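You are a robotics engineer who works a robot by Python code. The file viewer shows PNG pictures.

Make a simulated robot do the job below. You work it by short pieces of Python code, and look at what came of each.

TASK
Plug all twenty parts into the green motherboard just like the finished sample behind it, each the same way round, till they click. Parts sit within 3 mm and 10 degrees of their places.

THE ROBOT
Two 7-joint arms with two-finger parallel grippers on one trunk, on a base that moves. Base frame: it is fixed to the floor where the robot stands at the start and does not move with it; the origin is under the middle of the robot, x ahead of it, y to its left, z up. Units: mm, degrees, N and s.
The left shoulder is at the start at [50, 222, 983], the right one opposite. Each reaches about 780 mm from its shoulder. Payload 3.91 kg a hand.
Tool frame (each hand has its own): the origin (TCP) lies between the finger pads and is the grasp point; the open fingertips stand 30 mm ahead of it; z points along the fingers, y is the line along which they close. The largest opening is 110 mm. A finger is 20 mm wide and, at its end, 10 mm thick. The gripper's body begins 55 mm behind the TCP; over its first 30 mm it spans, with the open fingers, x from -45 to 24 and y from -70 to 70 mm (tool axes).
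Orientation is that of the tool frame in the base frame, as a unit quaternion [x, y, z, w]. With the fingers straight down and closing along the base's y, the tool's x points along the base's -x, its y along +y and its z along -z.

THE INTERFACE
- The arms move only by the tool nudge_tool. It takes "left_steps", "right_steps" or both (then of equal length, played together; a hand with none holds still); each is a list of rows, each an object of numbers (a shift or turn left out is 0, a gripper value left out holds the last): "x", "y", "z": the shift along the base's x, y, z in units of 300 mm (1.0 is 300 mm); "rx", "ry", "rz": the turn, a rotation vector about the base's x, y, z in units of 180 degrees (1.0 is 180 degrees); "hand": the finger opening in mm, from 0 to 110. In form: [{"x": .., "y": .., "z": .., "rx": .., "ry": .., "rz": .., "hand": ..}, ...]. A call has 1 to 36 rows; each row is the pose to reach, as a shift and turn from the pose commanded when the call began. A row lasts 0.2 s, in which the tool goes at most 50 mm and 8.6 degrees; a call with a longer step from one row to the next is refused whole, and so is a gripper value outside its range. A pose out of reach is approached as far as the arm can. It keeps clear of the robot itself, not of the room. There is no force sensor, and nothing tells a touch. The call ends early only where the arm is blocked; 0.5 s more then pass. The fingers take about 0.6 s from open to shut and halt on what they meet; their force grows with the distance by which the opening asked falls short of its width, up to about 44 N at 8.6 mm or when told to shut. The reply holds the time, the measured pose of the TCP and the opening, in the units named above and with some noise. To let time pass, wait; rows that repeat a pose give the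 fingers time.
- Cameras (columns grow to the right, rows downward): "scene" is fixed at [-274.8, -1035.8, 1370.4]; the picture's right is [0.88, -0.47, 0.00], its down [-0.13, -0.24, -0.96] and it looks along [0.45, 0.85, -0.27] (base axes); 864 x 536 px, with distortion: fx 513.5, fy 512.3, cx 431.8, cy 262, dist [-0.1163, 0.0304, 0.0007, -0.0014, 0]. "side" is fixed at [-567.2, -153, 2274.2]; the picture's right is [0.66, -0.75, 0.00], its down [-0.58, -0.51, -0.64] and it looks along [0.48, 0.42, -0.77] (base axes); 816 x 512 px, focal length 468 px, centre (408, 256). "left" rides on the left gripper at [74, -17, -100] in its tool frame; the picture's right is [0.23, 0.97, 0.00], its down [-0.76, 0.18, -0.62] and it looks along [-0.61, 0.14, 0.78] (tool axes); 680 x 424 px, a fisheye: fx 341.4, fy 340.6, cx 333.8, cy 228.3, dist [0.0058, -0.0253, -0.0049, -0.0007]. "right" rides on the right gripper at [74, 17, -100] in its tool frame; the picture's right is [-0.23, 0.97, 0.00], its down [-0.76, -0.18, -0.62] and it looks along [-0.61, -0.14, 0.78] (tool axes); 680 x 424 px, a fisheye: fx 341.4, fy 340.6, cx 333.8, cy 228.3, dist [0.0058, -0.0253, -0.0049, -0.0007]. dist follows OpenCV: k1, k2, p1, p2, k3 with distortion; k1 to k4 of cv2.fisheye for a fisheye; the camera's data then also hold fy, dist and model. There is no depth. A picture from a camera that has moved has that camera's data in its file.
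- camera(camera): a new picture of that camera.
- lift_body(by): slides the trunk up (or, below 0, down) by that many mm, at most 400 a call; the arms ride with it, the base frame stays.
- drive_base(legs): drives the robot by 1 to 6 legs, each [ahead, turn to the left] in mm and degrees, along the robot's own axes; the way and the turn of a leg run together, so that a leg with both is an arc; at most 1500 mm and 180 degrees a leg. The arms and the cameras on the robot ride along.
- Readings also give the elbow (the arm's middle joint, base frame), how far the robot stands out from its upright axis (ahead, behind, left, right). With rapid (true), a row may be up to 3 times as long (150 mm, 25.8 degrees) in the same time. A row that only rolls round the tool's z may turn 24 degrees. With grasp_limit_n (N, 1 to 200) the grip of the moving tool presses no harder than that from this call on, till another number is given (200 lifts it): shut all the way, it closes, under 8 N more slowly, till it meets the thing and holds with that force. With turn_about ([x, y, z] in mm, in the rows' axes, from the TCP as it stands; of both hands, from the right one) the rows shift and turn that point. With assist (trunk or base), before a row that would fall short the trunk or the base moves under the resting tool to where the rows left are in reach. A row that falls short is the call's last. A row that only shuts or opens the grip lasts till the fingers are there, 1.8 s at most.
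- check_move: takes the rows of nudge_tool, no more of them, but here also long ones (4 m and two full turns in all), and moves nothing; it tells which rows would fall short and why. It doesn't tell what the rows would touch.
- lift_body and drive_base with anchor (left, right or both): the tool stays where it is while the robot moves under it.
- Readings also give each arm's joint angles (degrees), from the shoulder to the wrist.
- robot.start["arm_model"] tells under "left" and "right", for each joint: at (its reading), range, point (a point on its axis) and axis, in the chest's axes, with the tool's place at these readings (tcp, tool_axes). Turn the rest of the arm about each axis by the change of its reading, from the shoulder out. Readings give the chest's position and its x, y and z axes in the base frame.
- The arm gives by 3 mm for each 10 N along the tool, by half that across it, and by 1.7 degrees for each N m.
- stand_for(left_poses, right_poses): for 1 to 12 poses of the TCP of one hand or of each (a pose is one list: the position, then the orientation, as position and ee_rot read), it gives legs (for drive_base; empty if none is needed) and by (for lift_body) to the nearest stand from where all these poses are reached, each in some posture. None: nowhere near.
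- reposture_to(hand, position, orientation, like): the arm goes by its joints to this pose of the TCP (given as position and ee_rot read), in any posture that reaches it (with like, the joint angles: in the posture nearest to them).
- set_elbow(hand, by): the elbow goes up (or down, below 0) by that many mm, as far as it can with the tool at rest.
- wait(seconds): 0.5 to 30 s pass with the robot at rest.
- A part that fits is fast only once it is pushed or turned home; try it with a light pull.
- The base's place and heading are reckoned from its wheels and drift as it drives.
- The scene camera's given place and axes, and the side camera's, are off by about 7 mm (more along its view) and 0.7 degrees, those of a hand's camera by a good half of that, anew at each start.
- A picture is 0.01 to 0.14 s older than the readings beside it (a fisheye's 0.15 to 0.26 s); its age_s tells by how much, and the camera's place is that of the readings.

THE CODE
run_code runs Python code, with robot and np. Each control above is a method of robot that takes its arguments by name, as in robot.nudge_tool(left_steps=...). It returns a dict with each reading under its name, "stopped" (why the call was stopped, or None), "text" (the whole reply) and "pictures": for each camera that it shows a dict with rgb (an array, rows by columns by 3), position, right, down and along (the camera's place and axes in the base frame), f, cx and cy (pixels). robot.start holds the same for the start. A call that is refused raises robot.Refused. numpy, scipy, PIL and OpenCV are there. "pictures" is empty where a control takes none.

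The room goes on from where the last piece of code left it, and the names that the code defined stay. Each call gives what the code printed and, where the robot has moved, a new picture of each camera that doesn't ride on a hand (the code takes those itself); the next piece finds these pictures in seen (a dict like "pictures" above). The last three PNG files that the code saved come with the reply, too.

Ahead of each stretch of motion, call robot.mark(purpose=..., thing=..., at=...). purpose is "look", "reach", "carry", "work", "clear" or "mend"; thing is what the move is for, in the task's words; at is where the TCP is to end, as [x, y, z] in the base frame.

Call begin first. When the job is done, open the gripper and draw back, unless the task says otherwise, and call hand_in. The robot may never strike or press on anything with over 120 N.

Request:
begin()

```text
The code runs in /workdir/runs/start0.
clock: 0.0
left_position: [272.5, 62.1, 1116.5]
left_ee_rot: [0.001, 1.0, 0.0, -0.001]
left_finger_gap: 109.7
left_joint angles: [130.4, 22.1, -70.6, 95.3, -44.8, 115.2, -89.3]
left_elbow: [259.5, 320.1, 1170.4]
right_position: [319.2, -246.5, 1057.9]
right_ee_rot: [-0.001, 1.0, 0.0, 0.0]
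right_finger_gap: 110.1
right_joint angles: [136.7, 56.2, -92.6, 107.4, -52.0, 115.2, -120.6]
right_elbow: [175.6, -460.1, 1113.7]
trunk travel left (down, up): [-225.0, 257.0]
robot x, y, heading: [-1.5, 2.7, 0.2]
stands out: [366.0, 293.0, 382.0, 522.0]
chest position: [-0.3, -0.4, 982.9]
chest axes: [[1.0, 0.0, 0.0], [0.0, 1.0, 0.0], [0.0, 0.0, 1.0]]
at 0 s; pictures: scene, side
```

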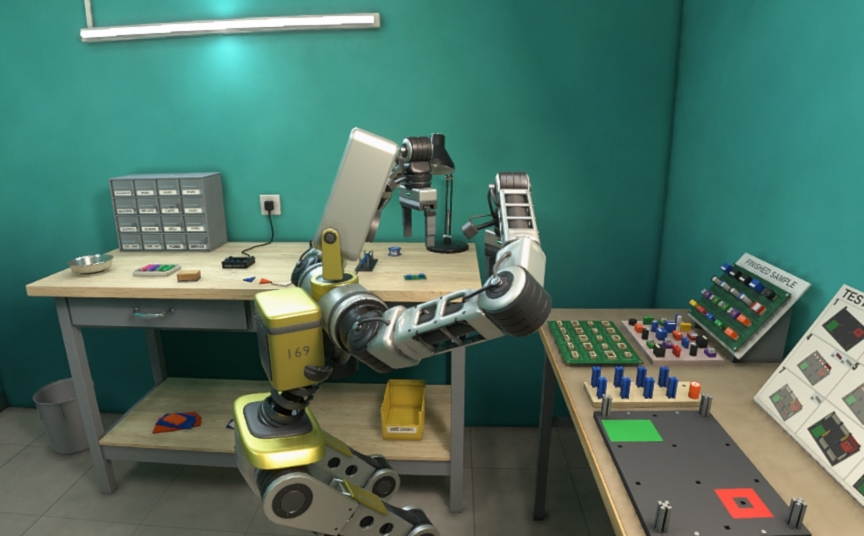

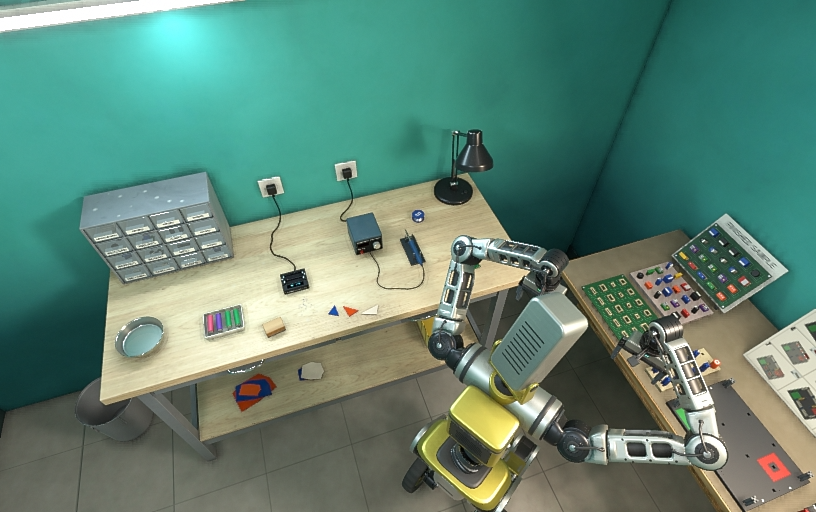

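```python
import json, cv2, os
from PIL import Image
print({k:(v if k not in('pictures',) else list(v.keys())) for k,v in robot.start.items()})
P={}
for c in ['scene','side','left','right']:
    r=robot.camera(camera=c)
    p=r['pictures'][c]; P[c]=p
    print(c,{k:v for k,v in p.items() if k!='rgb'})
Image.fromarray(P['left']['rgb']).save('l.png');Image.fromarray(P['right']['rgb']).save('r.png')
a=Image.fromarray(P['scene']['rgb']).crop((530,230,864,440)).resize((1336,840),Image.LANCZOS);a.save('a.png')
```

```text
{'stopped': None, 'text': 'clock: 0.0\nleft_position: [272.5, 62.1, 1116.5]\nleft_ee_rot: [0.001, 1.0, 0.0, -0.001]\nleft_finger_gap: 109.7\nleft_joint angles: [130.4, 22.1, -70.6, 95.3, -44.8, 115.2, -89.3]\nleft_elbow: [259.5, 320.1, 1170.4]\nright_position: [319.2, -246.5, 1057.9]\nright_ee_rot: [-0.001, 1.0, 0.0, 0.0]\nright_finger_gap: 110.1\nright_joint angles: [136.7, 56.2, -92.6, 107.4, -52.0, 115.2, -120.6]\nright_elbow: [175.6, -460.1, 1113.7]\ntrunk travel left (down, up): [-225.0, 257.0]\nrobot x, y, heading: [-1.5, 2.7, 0.2]\nstands out: [366.0, 293.0, 382.0, 522.0]\nchest position: [-0.3, -0.4, 982.9]\nchest axes: [[1.0, 0.0, 0.0], [0.0, 1.0, 0.0], [0.0, 0.0, 1.0]]', 'clock': 0.0, 'left_position': [272.5, 62.1, 1116.5], 'left_ee_rot': [0.001, 1.0, 0.0, -0.001], 'left_finger_gap': 109.7, 'left_joint angles': [130.4, 22.1, -70.6, 95.3, -44.8, 115.2, -89.3], 'left_elbow': [259.5, 320.1, 1170.4], 'right_position': [319.2, -246.5, 1057.9], 'right_ee_rot': [-0.001, 1.0, 0.0, 0.0], 'right_finger_gap': 110.1, 'right_joint angles': [136.7, 56.2, -92.6, 107.4, -52.0, 115.2, -120.6], 'right_elbow': [175.6, -460.1, 1113.7], 'trunk travel left (down, up)': [-225.0, 257.0], 'robot x, y, heading': [-1.5, 2.7, 0.2], 'stands out': [366.0, 293.0, 382.0, 522.0],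 'chest position': [-0.3, -0.4, 982.9], 'chest axes': [[1.0, 0.0, 0.0], [0.0, 1.0, 0.0], [0.0, 0.0, 1.0]], 'pictures': ['scene', 'right', 'left', 'side'], 'arm_model': {'left': {'at': [130.37, 22.06, -70.61, 95.25, -44.82, 115.16, -89.34], 'range': [[-66.0, 170.0], [-23.0, 147.0], [-147.0, 147.0], [2.0, 144.0], [-164.0, 164.0], [-115.0, 115.0], [-172.0, 172.0]], 'point': [[50.0, 157.8, 0.0], [50.0, 222.2, 0.0], [113.0, 255.8, 53.6], [261.2, 316.5, 188.3], [274.5, 239.0, 240.4], [272.5, 61.8, 323.7], [272.5, 61.7, 268.7]], 'axis': [[0.0, -1.0, 0.0], [-0.6477, 0.0, 0.7619], [-0.7061, -0.3755, -0.6003], [0.706, -0.3077, -0.6379], [0.0101, 0.9049, -0.4254], [0.9999, -0.0111, 0.0001], [0.0, 0.0003, 1.0]], 'slides': [False, False, False, False, False, False, False], 'tcp': [272.5, 61.7, 133.7], 'tool_axes': [[-1.0, -0.0004, 0.0], [-0.0004, 1.0, -0.0003], [0.0, -0.0003, -1.0]]}, 'right': {'at': [136.68, 56.22, -92.62, 107.44, -51.99, 115.16, -120.61], 'range': [[-66.0, 170.0], [-23.0, 147.0], [-147.0, 147.0], [2.0, 144.0], [-164.0, 164.0], [-115.0, 115.0], [-172.0, 172.0]], 'point': [[50.0, -157.8, 0.0], [50.0, -222.2, 0.0], [84.1, -296.5, 36.1], [175.6, -458.5, 131.8], [228.9, -399.2, 182.2], [319.2, -246.7, 265.4], [319.2, -246.7, 210.4]], 'axis': [[0.0, -1.0, 0.0], [0.7275, 0.0, -0.6861], [0.3814, -0.8312, 0.4044], [-0.7007, 0.0254, 0.713], [0.4609, 0.779, 0.4252], [-0.8606, 0.5093, -0.0002], [0.0001, -0.0001, -1.0]], 'slides': [False, False, False, False, False, False, False], 'tcp': [319.2, -246.7, 75.4], 'tool_axes': [[-1.0, 0.0001, -0.0001], [0.0001, 1.0, -0.0001], [0.0001, -0.0001, -1.0]]}}}
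scene {'position': array([ -274.8, -1035.8,  1370.4]), 'right': array([ 0.882 , -0.4712,  0.    ]), 'down': array([-0.129 , -0.2414, -0.9618]), 'along': array([ 0.4532,  0.8483, -0.2737]), 'f': 513.5, 'cx': 431.8, 'cy': 262.0, 'fy': 512.3, 'dist': array([-0.1163,  0.0304,  0.0007, -0.0014,  0.    ]), 'model': 'radial', 'age_s': 0.046}
side {'position': array([-567.2, -153. , 2274.2]), 'right': array([ 0.6562, -0.7546,  0.    ]), 'down': array([-0.5823, -0.5063, -0.6361]), 'along': array([ 0.48  ,  0.4174, -0.7716]), 'f': 468.0, 'cx': 408.0, 'cy': 256.0, 'age_s': 0.025}
left {'position': array([ 198.9,   45.4, 1218.3]), 'right': array([-0.2277,  0.9738, -0.0012]), 'down': array([0.7614, 0.1787, 0.6231]), 'along': array([ 0.607 ,  0.141 , -0.7821]), 'f': 341.4, 'cx': 333.8, 'cy': 228.3, 'fy': 340.6, 'dist': array([ 0.0058, -0.0253, -0.0049, -0.0007]), 'model': 'fisheye', 'age_s': 0.152}
right {'position': array([ 245.2, -229.7, 1158.6]), 'right': array([ 0.2254,  0.9742, -0.0018]), 'down': array([ 0.7632, -0.1755,  0.6219]), 'along': array([ 0.6056, -0.1415, -0.7831]), 'f': 341.4, 'cx': 333.8, 'cy': 228.3, 'fy': 340.6, 'dist': array([ 0.0058, -0.0253, -0.0049, -0.0007]), 'model': 'fisheye', 'age_s': 0.19}
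at 0 s; pictures: l.png, r.png, a.png
```

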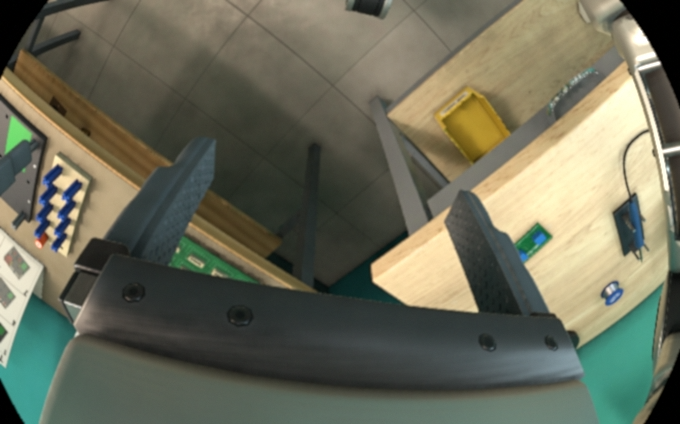

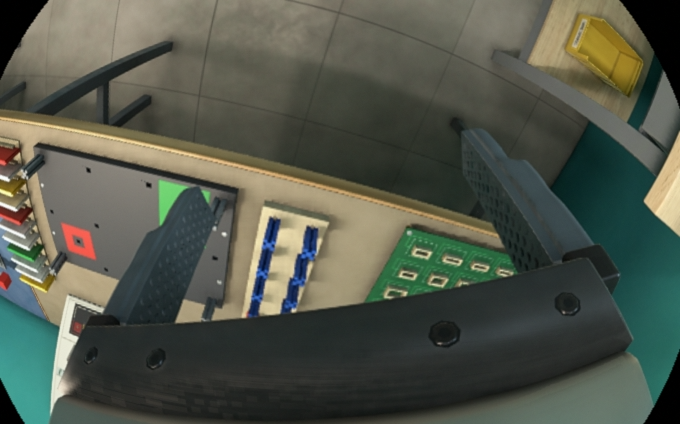

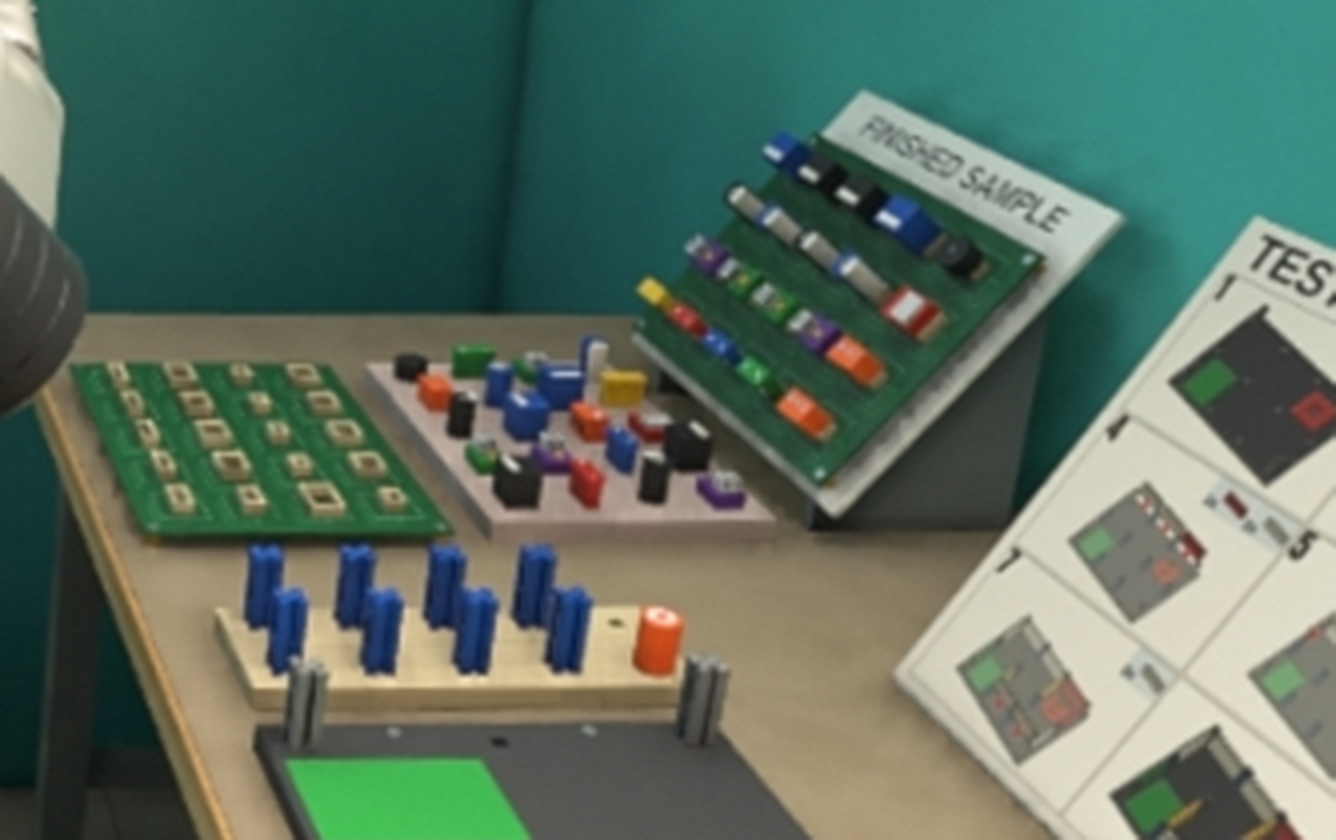

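```python
from scipy.spatial.transform import Rotation as Rot
def KD(p):
    K=np.array([[p['f'],0,p['cx']],[0,p.get('fy',p['f']),p['cy']],[0,0,1.]])
    return K,np.array(p.get('dist',np.zeros(5)),float)
def Rc(p):
    M=np.stack([p['right'],p['down'],p['along']],1).astype(float)
    u,s,vt=np.linalg.svd(M);return u@vt
def rays_c(p,uv):
    uv=np.array(uv,float).reshape(-1,1,2);K,D=KD(p)
    if p.get('model')=='fisheye': n=cv2.fisheye.undistortPoints(uv,K,D)
    else: n=cv2.undistortPoints(uv,K,D)
    n=n.reshape(-1,2);d=np.c_[n,np.ones(len(n))];return d/np.linalg.norm(d,axis=1)[:,None]
def rays(p,uv): return rays_c(p,uv)@Rc(p).T
def proj_c(p,Xc):
    K,D=KD(p);Xc=np.array(Xc,float).reshape(-1,3)
    if p.get('model')=='fisheye':
        r=np.hypot(Xc[:,0],Xc[:,1])+1e-12;th=np.arctan2(r,Xc[:,2])
        td=th*(1+D[0]*th**2+D[1]*th**4+D[2]*th**6+D[3]*th**8)
        return np.c_[K[0,0]*td*Xc[:,0]/r+K[0,2],K[1,1]*td*Xc[:,1]/r+K[1,2]]
    return cv2.projectPoints(Xc,np.zeros(3),np.zeros(3),K,D)[0].reshape(-1,2)
def proj(p,X): return proj_c(p,(np.array(X,float).reshape(-1,3)-p['position'])@Rc(p))
def onz(p,uv,z):
    d=rays(p,uv);t=(z-p['position'][2])/d[:,2];return p['position']+d*t[:,None]
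def tri(obs):
    A=np.zeros((3,3));b=np.zeros(3)
    for p,uv in obs:
        d=rays(p,uv)[0];M=np.eye(3)-np.outer(d,d);A+=M;b+=M@p['position']
    X=np.linalg.solve(A,b)
    return X,[np.round(proj(p,X)[0]-uv,1) for p,uv in obs]
def crop(p,box,s,name):
    im=p['rgb'] if isinstance(p,dict) else p
    a=Image.fromarray(im).crop(box);a=a.resize((int(a.width*s),int(a.height*s)),Image.BICUBIC);a.save(name)
np.set_printoptions(precision=2,suppress=True,linewidth=160)
crop(P['side'],(560,200,816,420),5,'a.png')
crop(P['right'],(200,160,560,340),4,'b.png')
```

```text
at 0 s; pictures: a.png, b.png
```

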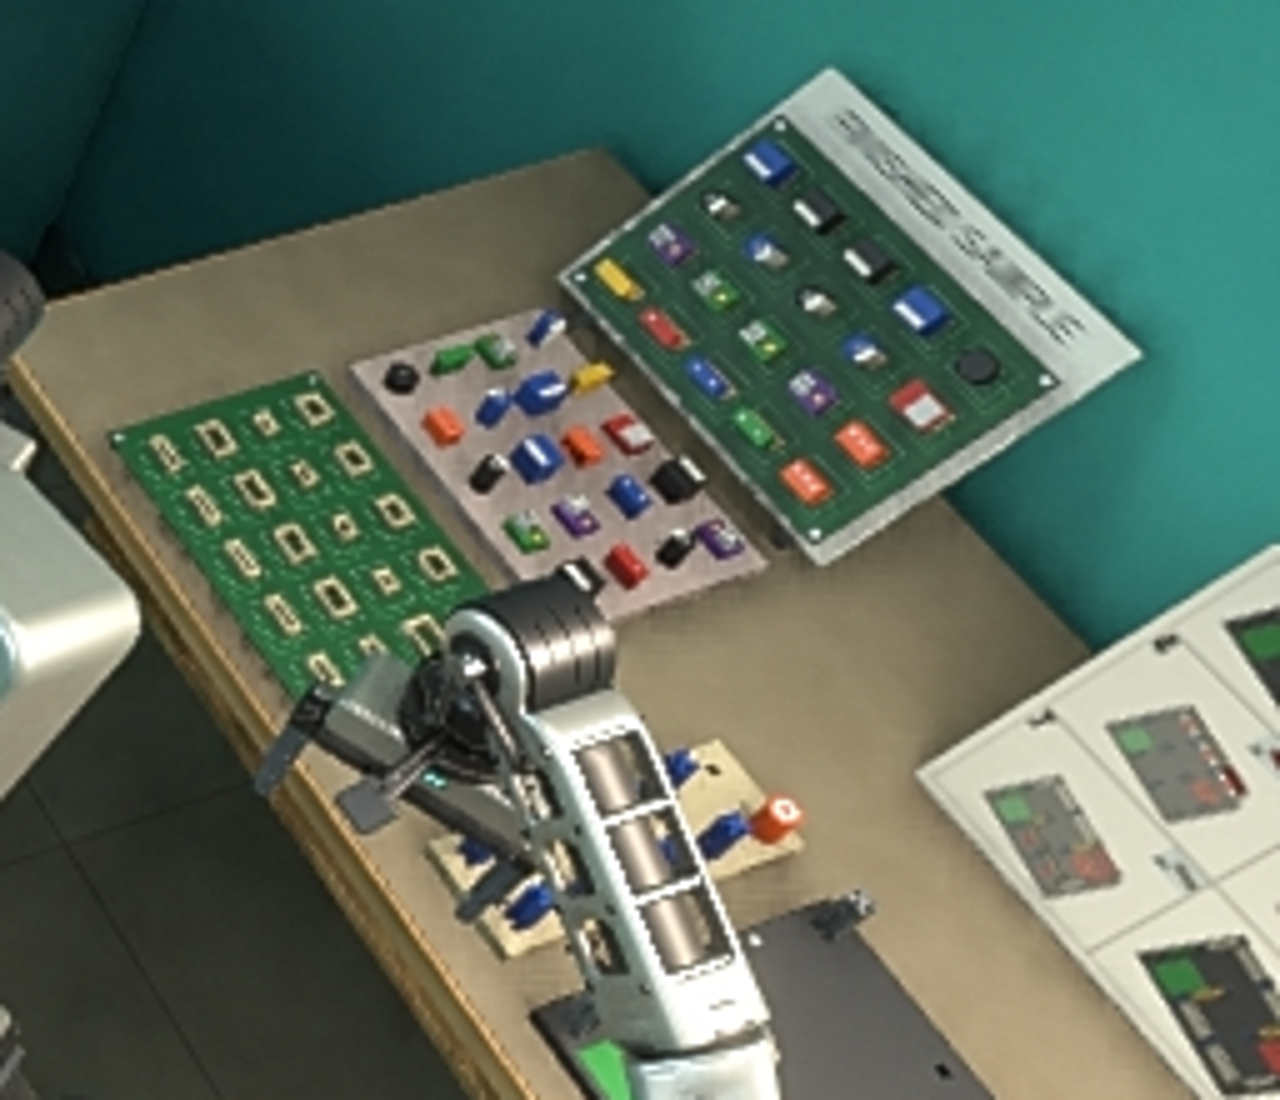

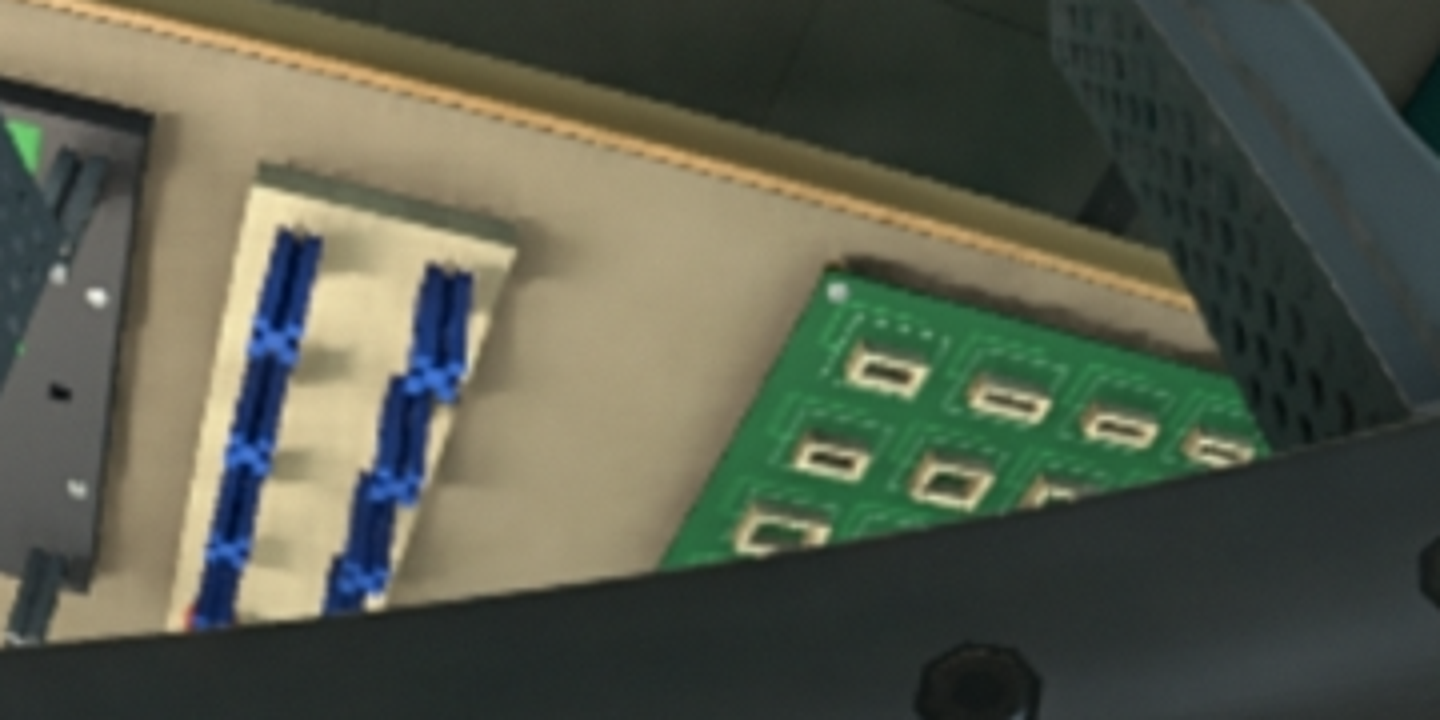

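```python
sc=lambda x,y:(530+(x+.5)/4-.5,230+(y+.5)/4-.5)
sd=lambda x,y:(560+(x+.5)/5-.5,200+(y+.5)/5-.5)
rr=lambda x,y:(200+(x+.5)/4-.5,160+(y+.5)/4-.5)
pts={'b_nearleft':[(P['scene'],sc(72,365)),(P['side'],sd(108,432))],
'b_farleft':[(P['scene'],sc(328,363)),(P['side'],sd(318,370))],
'b_nearright':[(P['scene'],sc(141,534)),(P['right'],rr(828,268))],
't_nearleft':[(P['scene'],sc(366,364)),(P['side'],sd(349,363))],
't_farright':[(P['scene'],sc(775,519)),(P['side'],sd(768,565))],
's_bl':[(P['scene'],sc(639,325)),(P['side'],sd(580,277))],
's_br':[(P['scene'],sc(819,473)),(P['side'],sd(815,534))],
's_tr':[(P['scene'],sc(1028,260)),(P['side'],sd(1046,381))],
's_tl':[(P['scene'],sc(815,139)),(P['side'],sd(780,125))],
'plate_tl':[(P['scene'],sc(864,90)),(P['side'],sd(832,67))],
'plate_tr':[(P['scene'],sc(1127,216)),(P['side'],sd(1143,354))],
'bench_c':[(P['scene'],sc(20,316)),(P['side'],sd(0,320))],
'orange':[(P['scene'],sc(660,612)),(P['side'],sd(785,808))],
'poster':[(P['scene'],sc(895,672)),(P['side'],sd(917,773))],
}
for k,v in pts.items(): print(k,*tri(v))
for z in (740,750,760):
  print(z,onz(P['scene'],[sc(141,534),sc(455,532),sc(490,523),sc(72,365)],z))
```

```text
b_nearleft [687.46  39.83 789.14] [array([-0.4,  0.2]), array([ 0.3, -0.2])]
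b_farleft [850.43 -58.1  792.66] [array([-0.6,  0.4]), array([ 0.5, -0.3])]
b_nearright [ 545.27 -196.46  792.86] [array([ 0.7, -0.5]), array([ 0.2, -1.4])]
t_nearleft [873.6  -73.83 792.67] [array([-0.7,  0.4]), array([ 0.5, -0.3])]
t_farright [ 896.22 -391.83  795.59] [array([-1.2,  0.7]), array([ 0.9, -0.4])]
s_bl [1046.93 -178.8   825.71] [array([-0.8,  0.5]), array([ 0.7, -0.3])]
s_br [ 915.49 -403.84  827.36] [array([-1.3,  0.8]), array([ 1. , -0.4])]
s_tr [1009.33 -459.61  968.89] [array([-1.5,  0.9]), array([ 1.3, -0.5])]
s_tl [1140.58 -235.89  969.84] [array([-1.6,  1.1]), array([ 1.5, -0.7])]
plate_tl [1184.9  -242.89 1003.21] [array([-1.4,  1. ]), array([ 1.4, -0.6])]
plate_tr [1040.02 -496.82 1002.09] [array([-2.1,  1.3]), array([ 1.9, -0.6])]
bench_c [739.81 162.3  777.8 ] [array([ 0., -0.]), array([-0.,  0.])]
orange [ 672.52 -461.33  827.18] [array([-1. ,  0.6]), array([ 0.7, -0.3])]
poster [ 796.81 -531.56  786.72] [array([-1.4,  0.8]), array([ 1. , -0.4])]
740 [[ 616.93 -120.79  740.  ]
 [ 804.71 -225.77  740.  ]
 [ 836.7  -228.96  740.  ]
 [ 771.1   131.74  740.  ]]
750 [[ 602.78 -135.3   750.  ]
 [ 787.59 -238.62  750.  ]
 [ 819.07 -241.76  750.  ]
 [ 754.51  113.22  750.  ]]
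760 [[ 588.64 -149.82  760.  ]
 [ 770.46 -251.47  760.  ]
 [ 801.44 -254.55  760.  ]
 [ 737.92   94.7   760.  ]]
at 0 s; pictures: none, as the robot has not moved
```

```python
TH=np.radians(-31.0)
U=np.array([np.cos(TH),np.sin(TH),0]);V=np.array([-np.sin(TH),np.cos(TH),0]);Z=np.array([0,0,1.])
def uvz(X): X=np.array(X,float); return np.stack([X@U,X@V,X@Z],-1)
def W(u,v,z): return u*U+v*V+z*Z
R0=Rot.from_quat([0,1,0,0])
def Ry(yaw): return Rot.from_euler('z',np.degrees(TH)+yaw,degrees=True)*R0
for k,v in pts.items(): print(k,uvz(tri(v)[0]))
X,e=tri([(P['scene'],(483,291)),(P['side'],(541,274))]);print('leftbench corner?',X,uvz(X),e)
X,e=tri([(P['scene'],(27,286)),(P['side'],(101,400))]);print('leftbench corner2',X,uvz(X),e)
X,e=tri([(P['scene'],(474,243)),(P['side'],(470,173))]);print('leftbench corner3',X,uvz(X),e)
X,e=tri([(P['scene'],(483,291)),(P['left'],(372,266))]);print('leftbench corner',X,uvz(X),e)
print('leg',uvz(onz(P['scene'],[(540,519)],0)),uvz(onz(P['left'],[(315,146)],0)),uvz(onz(P['right'],[(457,124),(170,46),(148,100)],0)))
poses=[list(W(u,v,815))+list(Ry(0).as_quat()) for u in (590,950) for v in (140,365)]
for h in ('left','right'):
    print(h,robot.stand_for(**{h+'_poses':poses})['text'])
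crop(P['scene'],(200,330,640,536),3,'a.png')
crop(P['side'],(380,300,720,512),4,'b.png')
```

```text
b_nearleft [568.75 388.21 789.14]
b_farleft [758.89 388.2  792.66]
b_nearright [568.57 112.43 792.86]
t_nearleft [786.84 386.65 792.67]
t_farright [970.02 125.73 795.59]
s_bl [989.48 385.95 825.71]
s_br [992.72 125.36 827.36]
s_tr [1101.88  125.88  968.89]
s_tl [1099.16  385.25  969.84]
plate_tl [1140.75  402.07 1003.21]
plate_tr [1147.35  109.79 1002.09]
bench_c [550.55 520.15 777.8 ]
orange [814.06 -49.06 827.18]
poster [956.77 -45.25 786.72]
leftbench corner? [554.48 171.98 871.68] [386.71 432.99 871.68] [array([ 2.9, -2. ]), array([-2.2,  1.8])]
leftbench corner2 [-756.14  962.    849.48] [-1143.61   435.15   849.48] [array([-0.7,  0.2]), array([ 0.5, -0.6])]
leftbench corner3 [866.4  720.37 861.16] [ 371.64 1063.71  861.16] [array([ 0.6, -0.4]), array([-0.5,  0.4])]
leftbench corner [543.92 181.54 859.44] [372.73 435.75 859.44] [array([-1.9,  1.5]), array([-2. ,  4.3])]
leg [[611.69 441.94   0.  ]] [[600.94 478.09   0.  ]] [[ 591.58  493.1     0.  ]
 [ 606.02 -584.53    0.  ]
 [ 830.75 -649.63    0.  ]]
left legs: [[0.0, -11.3], [382.4, 0.0], [0.0, -48.7]]
by: -200.0
right legs: [[0.0, -45.0], [424.3, 0.0], [0.0, 105.0]]
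by: -100.0
at 0 s; pictures: scene, side, a.png, b.png
```

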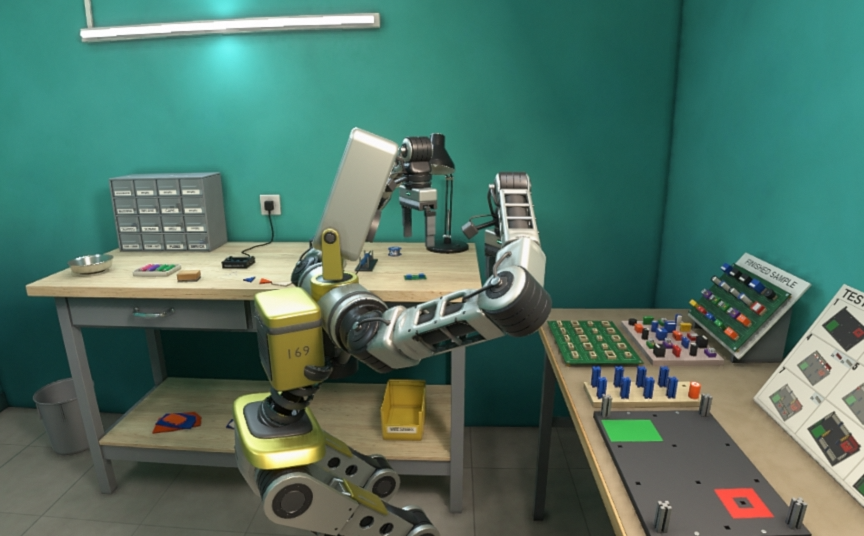

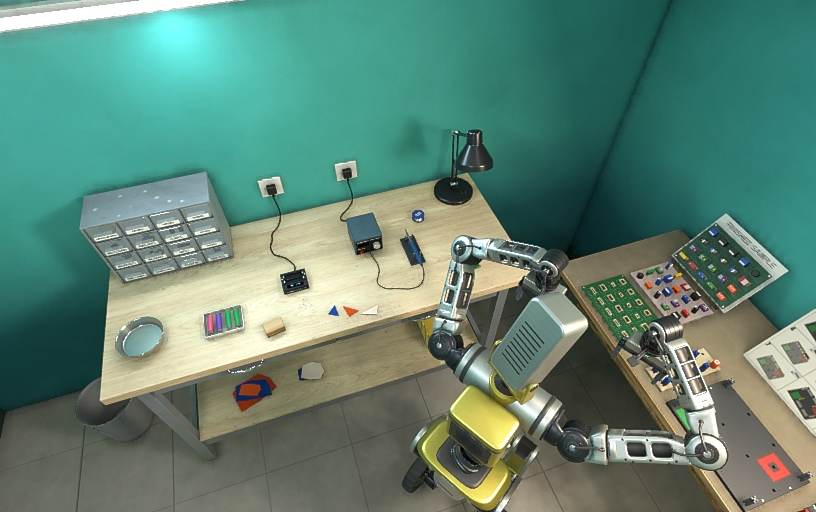

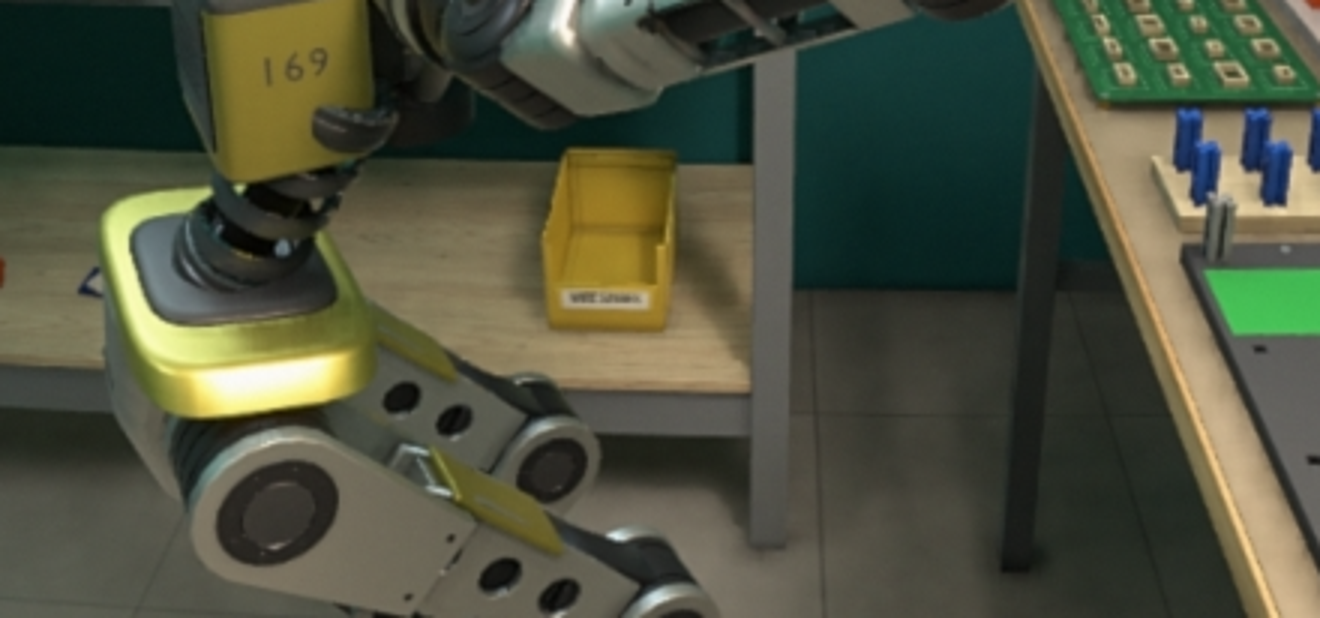

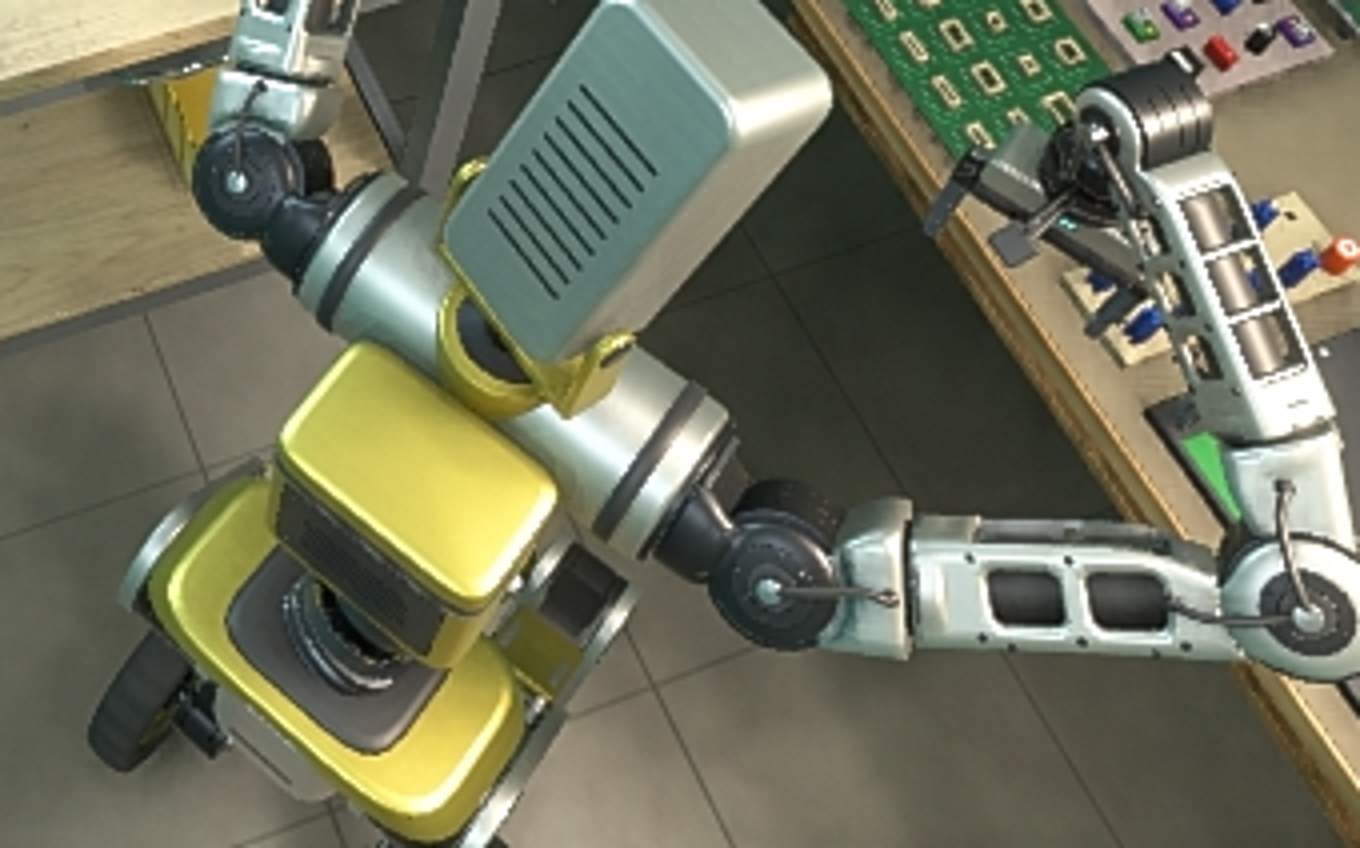

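```python
from scipy.optimize import least_squares
AM=robot.start['arm_model']
def fk(h,q,full=False):
    m=AM[h];R=np.eye(3);t=np.zeros(3);pts_=[]
    for a,p0,ax,qq in zip(m['at'],m['point'],m['axis'],q):
        p0=np.array(p0);ax=np.array(ax)/np.linalg.norm(ax)
        pts_.append(R@p0+t)
        Rj=cv2.Rodrigues(ax*np.radians(qq-a))[0]
        t=R@(p0-Rj@p0)+t;R=R@Rj
    T=R@np.array(m['tcp'])+t;A=R@np.array(m['tool_axes']).T
    return (T,A,pts_) if full else (T,A)
def ik(h,p,R,q0,margin=4):
    rg=np.array(AM[h]['range']);lo=rg[:,0]+margin;hi=rg[:,1]-margin
    mid=rg.mean(1);hw=(rg[:,1]-rg[:,0])/2
    def f(q):
        T,A=fk(h,q);return np.r_[T-p,200*Rot.from_matrix(A@R.T).as_rotvec(),0.5*((q-mid)/hw)**3]
    s=least_squares(f,np.clip(q0,lo+.1,hi-.1),bounds=(lo,hi),max_nfev=60)
    return s.x,np.linalg.norm(s.fun[:6])
for h in ('left',):
    T,A,pp=fk(h,AM[h]['at'],True);print(T,np.array(pp))
    for e in (2,30,60,120,135,144):
        q=np.array(AM[h]['at']);q[3]=e;pp=fk(h,q,True)[2];print(e,np.linalg.norm(pp[5]-pp[1]))
def evalstand(h,ub,vb,hd,zc,targets,verbose=False):
    Rb=Rot.from_euler('z',np.degrees(TH)+hd,degrees=True).as_matrix();c=W(ub,vb,zc)
    out=[]
    for (u,v,z,yaw) in targets:
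        p=Rb.T@(W(u,v,z)-c);R=Rb.T@Ry(yaw).as_matrix()
        q0=np.array([70,50,-50,90,-60,60,-30.])
        q,e=ik(h,p,R,q0)
        out.append(e)
        if verbose: print((u,v,z,yaw),q.round(0),round(e,1),'elbow',uvz(Rb@fk(h,q,True)[2][3]+c).round(0))
    return np.array(out)
tg=[(u,v,z,0) for u in (590,950) for v in (145,250,358) for z in (830,900)]
for st in [(360,0,0,1100),(380,0,0,1100),(380,0,0,1180),(340,60,-15,1100),(300,60,-30,1100),(330,100,-30,1130)]:
    print(st,evalstand('left',*st,tg).round(0))
evalstand('left',380,0,0,1130,tg,True)
```

```text
[272.5  61.7 133.7] [[ 50.  157.8   0. ]
 [ 50.  222.2   0. ]
 [113.  255.8  53.6]
 [261.2 316.5 188.3]
 [274.5 239.  240.4]
 [272.5  61.8 323.7]
 [272.5  61.7 268.7]]
2 586.1701520232838
30 575.9725348052102
60 527.1441926897174
120 327.5474108344429
135 261.21205612410466
144 219.20321357574952
(360, 0, 0, 1100) [20. 30. 29. 40.  0.  9.  0.  0.  0.  0.  9.  6.]
(380, 0, 0, 1100) [32. 44. 43. 55. 10. 20.  0.  0.  0.  0.  0.  0.]
(380, 0, 0, 1180) [ 0. 29.  8. 40.  0.  7.  0.  0.  0.  0.  7.  0.]
(340, 60, -15, 1100) [27. 38. 55. 68. 35. 47.  0.  0.  0.  0.  0.  0.]
(300, 60, -30, 1100) [45. 57. 59. 73. 25. 36.  0.  0.  0.  0.  0.  0.]
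(330, 100, -30, 1130) [33. 52. 67. 90. 47. 68.  0.  0.  0.  0.  0.  0.]
(590, 145, 830, 0) [  93.   37. -125.  140. -111.   68.  -74.] 22.4 elbow [ 678.  388. 1131.]
(590, 145, 900, 0) [  98.   40. -110.  140.  -90.   78.  -82.] 40.8 elbow [ 669.  398. 1157.]
(590, 250, 830, 0) [  81.   75. -115.  140. -112.   72. -112.] 32.3 elbow [ 522.  505. 1107.]
(590, 250, 900, 0) [  96.   77. -110.  140.  -90.   83. -118.] 51.6 elbow [ 517.  508. 1132.]
(590, 358, 830, 0) [  40.  103.  -76.  140. -112.   60. -136.] 0.9 elbow [ 402.  516. 1171.]
(590, 358, 900, 0) [  92.  108. -103.  140.  -95.   85. -148.] 17.8 elbow [ 357.  511. 1123.]
(950, 145, 830, 0) [  81.   19.  -97.   55.  -92.   77. -143.] 0.0 elbow [ 714.  299. 1083.]
(950, 145, 900, 0) [  90.   21.  -98.   60.  -86.   83. -141.] 0.0 elbow [ 715.  309. 1125.]
(950, 250, 830, 0) [  81.   31.  -95.   58.  -92.   77. -153.] 0.0 elbow [ 691.  360. 1085.]
(950, 250, 900, 0) [  89.   33.  -97.   62.  -87.   83. -151.] 0.0 elbow [ 689.  369. 1124.]
(950, 358, 830, 0) [  80.   39.  -94.   50.  -90.   77. -168.] 1.6 elbow [ 670.  394. 1085.]
(950, 358, 900, 0) [  88.   41.  -95.   55.  -88.   84. -167.] 0.0 elbow [ 666.  404. 1119.]
at 0 s; pictures: none, as the robot has not moved
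```

```python
def ony(p,uv,y):
    d=rays(p,uv);t=(y-p['position'][1])/d[:,1];return p['position']+d*t[:,None]
print('hip,knee R',ony(P['scene'],[(292,498),(424,540),(322,445),(330,375)],-190))
print('knee L',ony(P['scene'],[(384,486),(400,483)],190))
print('wheel',onz(P['side'],[(380+95/4,300+720/4),(380+125/4,300+770/4)],150))
tg=[(u,v,z,y) for u in (596,945) for v in (150,256,362) for z,y in ((830,0),(865,90))]
for st in [(370,40,0,1230),(380,40,0,1230),(370,40,0,1200),(360,40,0,1180)]:
    print(st,evalstand('left',*st,tg).round(0))
evalstand('left',375,40,0,1225,tg,True)
```

```text
hip,knee R [[-133.69 -190.    656.47]
 [ 156.75 -190.    415.42]
 [ -64.8  -190.    759.12]
 [ -38.69 -190.    906.23]]
knee L [[212.11 190.   271.92]
 [266.64 190.   262.56]]
wheel [[-181.58  206.11  150.  ]
 [-197.36  150.75  150.  ]]
(370, 40, 0, 1230) [0. 0. 0. 0. 0. 0. 0. 0. 0. 0. 7. 0.]
(380, 40, 0, 1230) [0. 0. 0. 0. 0. 0. 0. 0. 0. 0. 2. 0.]
(370, 40, 0, 1200) [0. 0. 0. 8. 0. 0. 0. 0. 0. 0. 2. 0.]
(360, 40, 0, 1180) [ 0.  0.  0. 11.  0.  0.  0.  0.  0.  0.  4.  0.]
(596, 150, 830, 0) [  57.   38. -108.  129. -135.   80.  -80.] 0.0 elbow [ 630.  429. 1086.]
(596, 150, 865, 90) [  62.   38. -107.  134. -130.   83.   12.] 0.0 elbow [ 640.  431. 1105.]
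(596, 256, 830, 0) [  41.   64.  -91.  134. -138.   75. -103.] 0.0 elbow [ 523.  520. 1111.]
(596, 256, 865, 90) [  44.   66.  -88.  139. -134.   79.  -13.] 0.0 elbow [ 521.  526. 1125.]
(596, 362, 830, 0) [  20.   83.  -69.  130. -131.   60. -123.] 0.0 elbow [ 450.  555. 1177.]
(596, 362, 865, 90) [  12.   88.  -57.  135. -126.   62.  -34.] 0.0 elbow [ 442.  559. 1199.]
(945, 150, 830, 0) [  70.    6.  -94.   35.  -97.   70. -149.] 0.0 elbow [ 704.  273. 1120.]
(945, 150, 865, 90) [ 73.  10. -94.  44. -97.  74. -55.] 0.0 elbow [ 709.  293. 1139.]
(945, 256, 830, 0) [  70.   21.  -94.   43.  -96.   69. -156.] 0.0 elbow [ 692.  348. 1125.]
(945, 256, 865, 90) [ 73.  24. -93.  50. -96.  73. -62.] 0.0 elbow [ 692.  365. 1143.]
(945, 362, 830, 0) [  70.   30.  -96.   40.  -90.   67. -168.] 3.6 elbow [ 677.  392. 1133.]
(945, 362, 865, 90) [ 72.  33. -90.  45. -94.  72. -77.] 0.0 elbow [ 674.  405. 1144.]
at 0 s; pictures: none, as the robot has not moved
```

```python
robot.mark(purpose='reach',thing='parts tray and green motherboard',at=[float(x) for x in W(650,329,1353)])
r=robot.lift_body(by=237);print(r['text'])
r=robot.drive_base(legs=[[0,-17.6],[381,-13.6]]);print(r['text'])
S=r
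print(uvz([*r['robot x, y, heading'][:2],0]),uvz(r['left_position']),uvz(r['right_position']))
for c in ('left','right'):
    P[c]=robot.camera(camera=c)['pictures'][c];crop(P[c],(0,0,680,424),2,c+'.png')
```

```text
clock: 3.5
left_position: [272.5, 61.2, 1351.8]
left_ee_rot: [0.001, 1.0, 0.0, -0.001]
left_finger_gap: 109.7
left_joint angles: [130.4, 22.1, -70.6, 95.2, -44.8, 115.2, -89.4]
left_elbow: [261.6, 316.9, 1406.8]
right_position: [319.0, -246.5, 1294.2]
right_ee_rot: [-0.001, 1.0, 0.0, 0.0]
right_finger_gap: 110.1
right_joint angles: [136.6, 56.2, -92.4, 107.4, -52.0, 115.3, -120.6]
right_elbow: [175.2, -457.2, 1350.3]
trunk travel left (down, up): [-462.0, 20.0]
robot x, y, heading: [-1.5, 2.7, 0.2]
stands out: [366.0, 293.0, 382.0, 522.0]
chest position: [-0.7, -1.2, 1218.3]
chest axes: [[1.0, 0.0, 0.0], [0.0, 1.0, 0.0], [0.0, 0.0, 1.0]]
clock: 7.2
left_position: [612.9, -234.4, 1352.0]
left_ee_rot: [0.26, 0.966, 0.0, 0.0]
left_finger_gap: 109.7
left_joint angles: [130.4, 22.0, -70.6, 95.1, -44.8, 115.3, -89.4]
left_elbow: [733.5, -6.5, 1405.6]
right_position: [497.8, -524.5, 1295.3]
right_ee_rot: [0.26, 0.965, 0.0, 0.0]
right_finger_gap: 110.1
right_joint angles: [136.6, 56.1, -92.3, 107.2, -52.0, 115.4, -120.6]
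right_elbow: [267.6, -636.5, 1351.2]
trunk travel left (down, up): [-461.0, 22.0]
robot x, y, heading: [345.8, -153.5, -30.1]
stands out: [366.0, 293.0, 382.0, 521.0]
chest position: [346.3, -150.0, 1218.6]
chest axes: [[0.8644, -0.5028, -0.0003], [0.5028, 0.8644, 0.0001], [0.0002, -0.0002, 1.0]]
[375.47  46.52   0.  ] [ 646.08  114.75 1352.  ] [ 696.84 -193.2  1295.3 ]
at 7 s; pictures: scene, side, left.png, right.png
```

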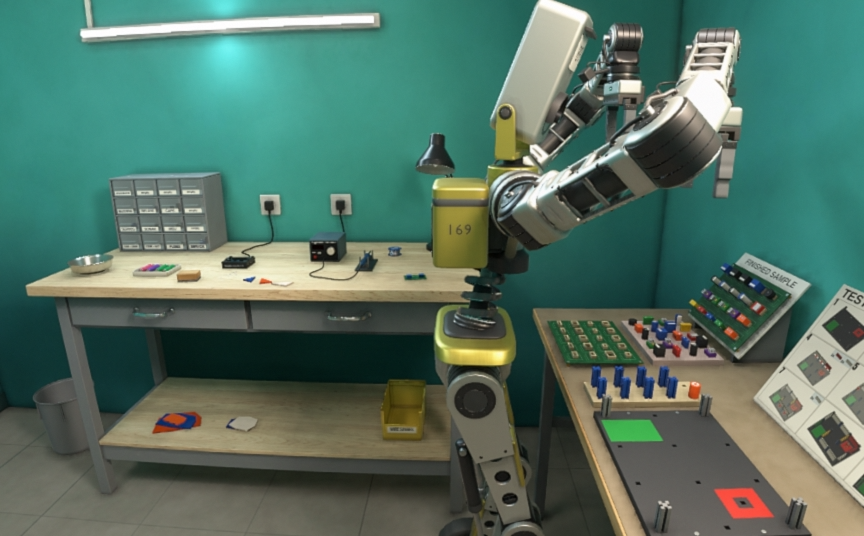

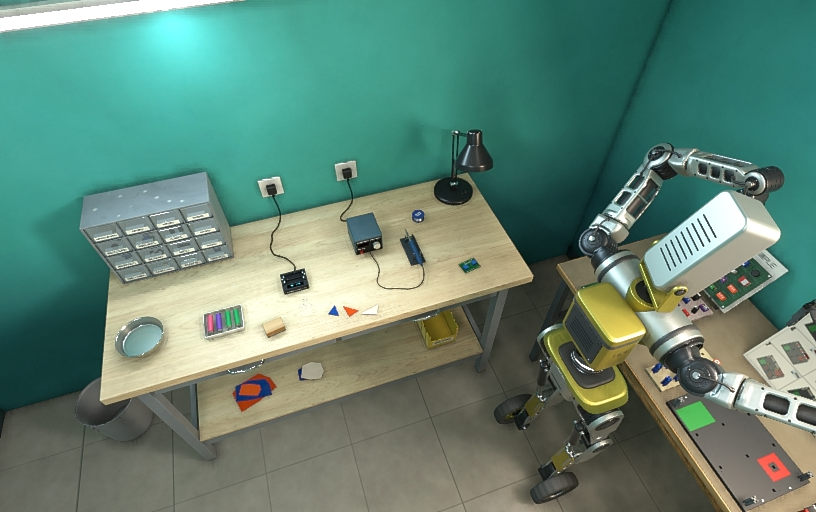

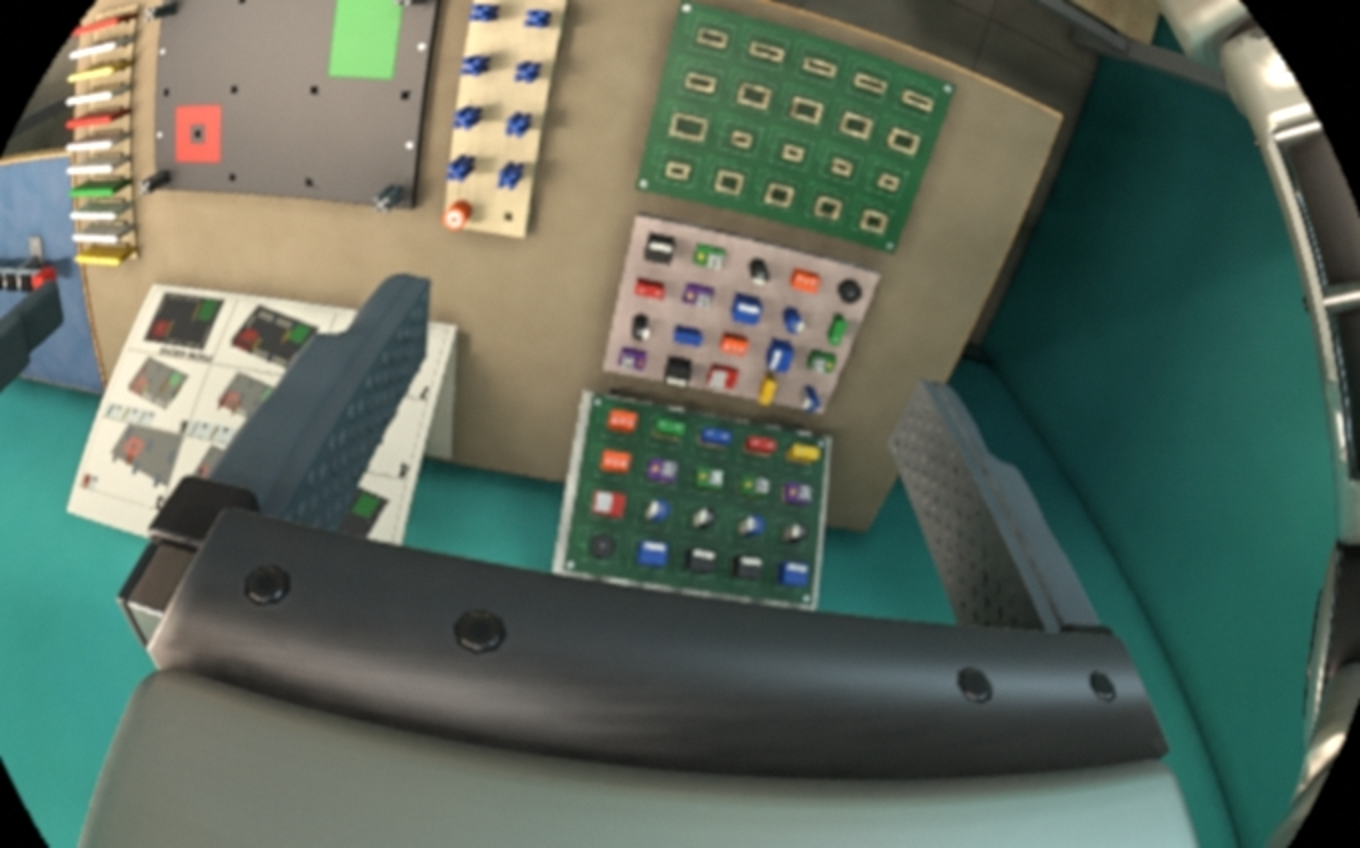

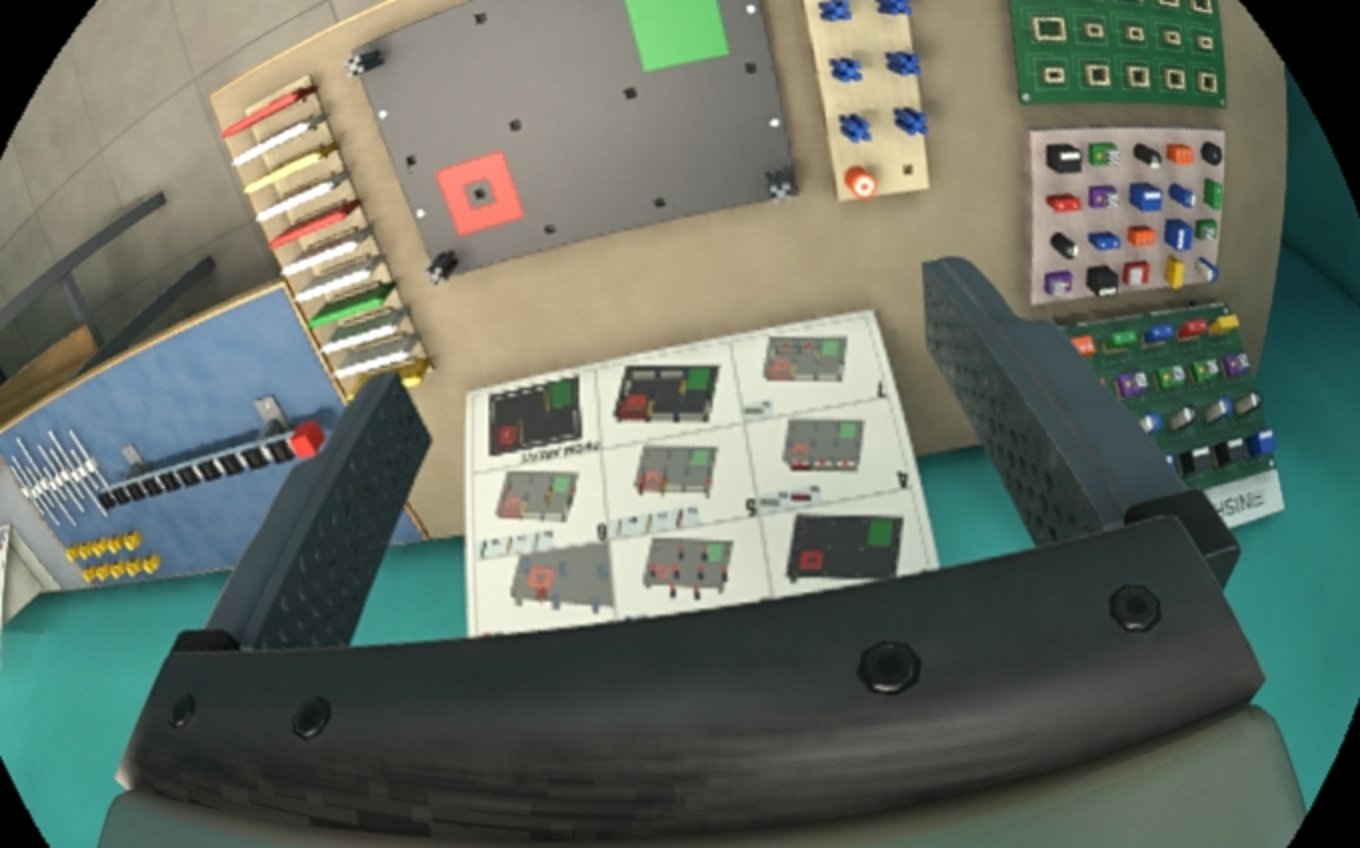

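```python
import time
t0=time.time()
rs=[robot.camera(camera='left') for i in range(12)]
print(time.time()-t0, rs[0].keys());print(rs[0]['text'])
for r in rs:
    p=r['pictures']['left'];print(r.get('left_position'),r.get('left_ee_rot'),p['position'],np.round(p['along'],4).tolist(),np.round(p['right'],4).tolist(),r.get('left_finger_gap'),r.get('clock'))
st=np.stack([r['pictures']['left']['rgb'] for r in rs]).astype(float)
print(st.std(0).mean())
crop(st.mean(0).astype(np.uint8),(270,0,490,310),4,'a.png')
```

```text
8.177955389022827 dict_keys(['stopped', 'text', 'taken', 'pictures'])
taken
None None [ 539.9 -212.8 1454.4] [0.5964, -0.183, -0.7816] [0.2929, 0.9561, -0.0004] None None
None None [ 539.9 -212.8 1454.4] [0.5964, -0.183, -0.7816] [0.2929, 0.9561, -0.0004] None None
None None [ 539.9 -212.8 1454.4] [0.5964, -0.183, -0.7816] [0.2929, 0.9561, -0.0004] None None
None None [ 539.9 -212.8 1454.4] [0.5964, -0.183, -0.7816] [0.2929, 0.9561, -0.0004] None None
None None [ 539.9 -212.8 1454.4] [0.5964, -0.183, -0.7816] [0.2929, 0.9561, -0.0004] None None
None None [ 539.9 -212.8 1454.4] [0.5964, -0.183, -0.7816] [0.2929, 0.9561, -0.0004] None None
None None [ 539.9 -212.8 1454.4] [0.5964, -0.183, -0.7816] [0.2929, 0.9561, -0.0004] None None
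None None [ 539.9 -212.8 1454.4] [0.5964, -0.183, -0.7816] [0.2929, 0.9561, -0.0004] None None
None None [ 539.9 -212.8 1454.4] [0.5964, -0.183, -0.7816] [0.2929, 0.9561, -0.0004] None None
None None [ 539.9 -212.8 1454.4] [0.5964, -0.183, -0.7816] [0.2929, 0.9561, -0.0004] None None
None None [ 539.9 -212.8 1454.4] [0.5964, -0.183, -0.7816] [0.2929, 0.9561, -0.0004] None None
None None [ 539.9 -212.8 1454.4] [0.5964, -0.183, -0.7816] [0.2929, 0.9561, -0.0004] None None
3.422918507519655
at 7 s; pictures: a.png
```

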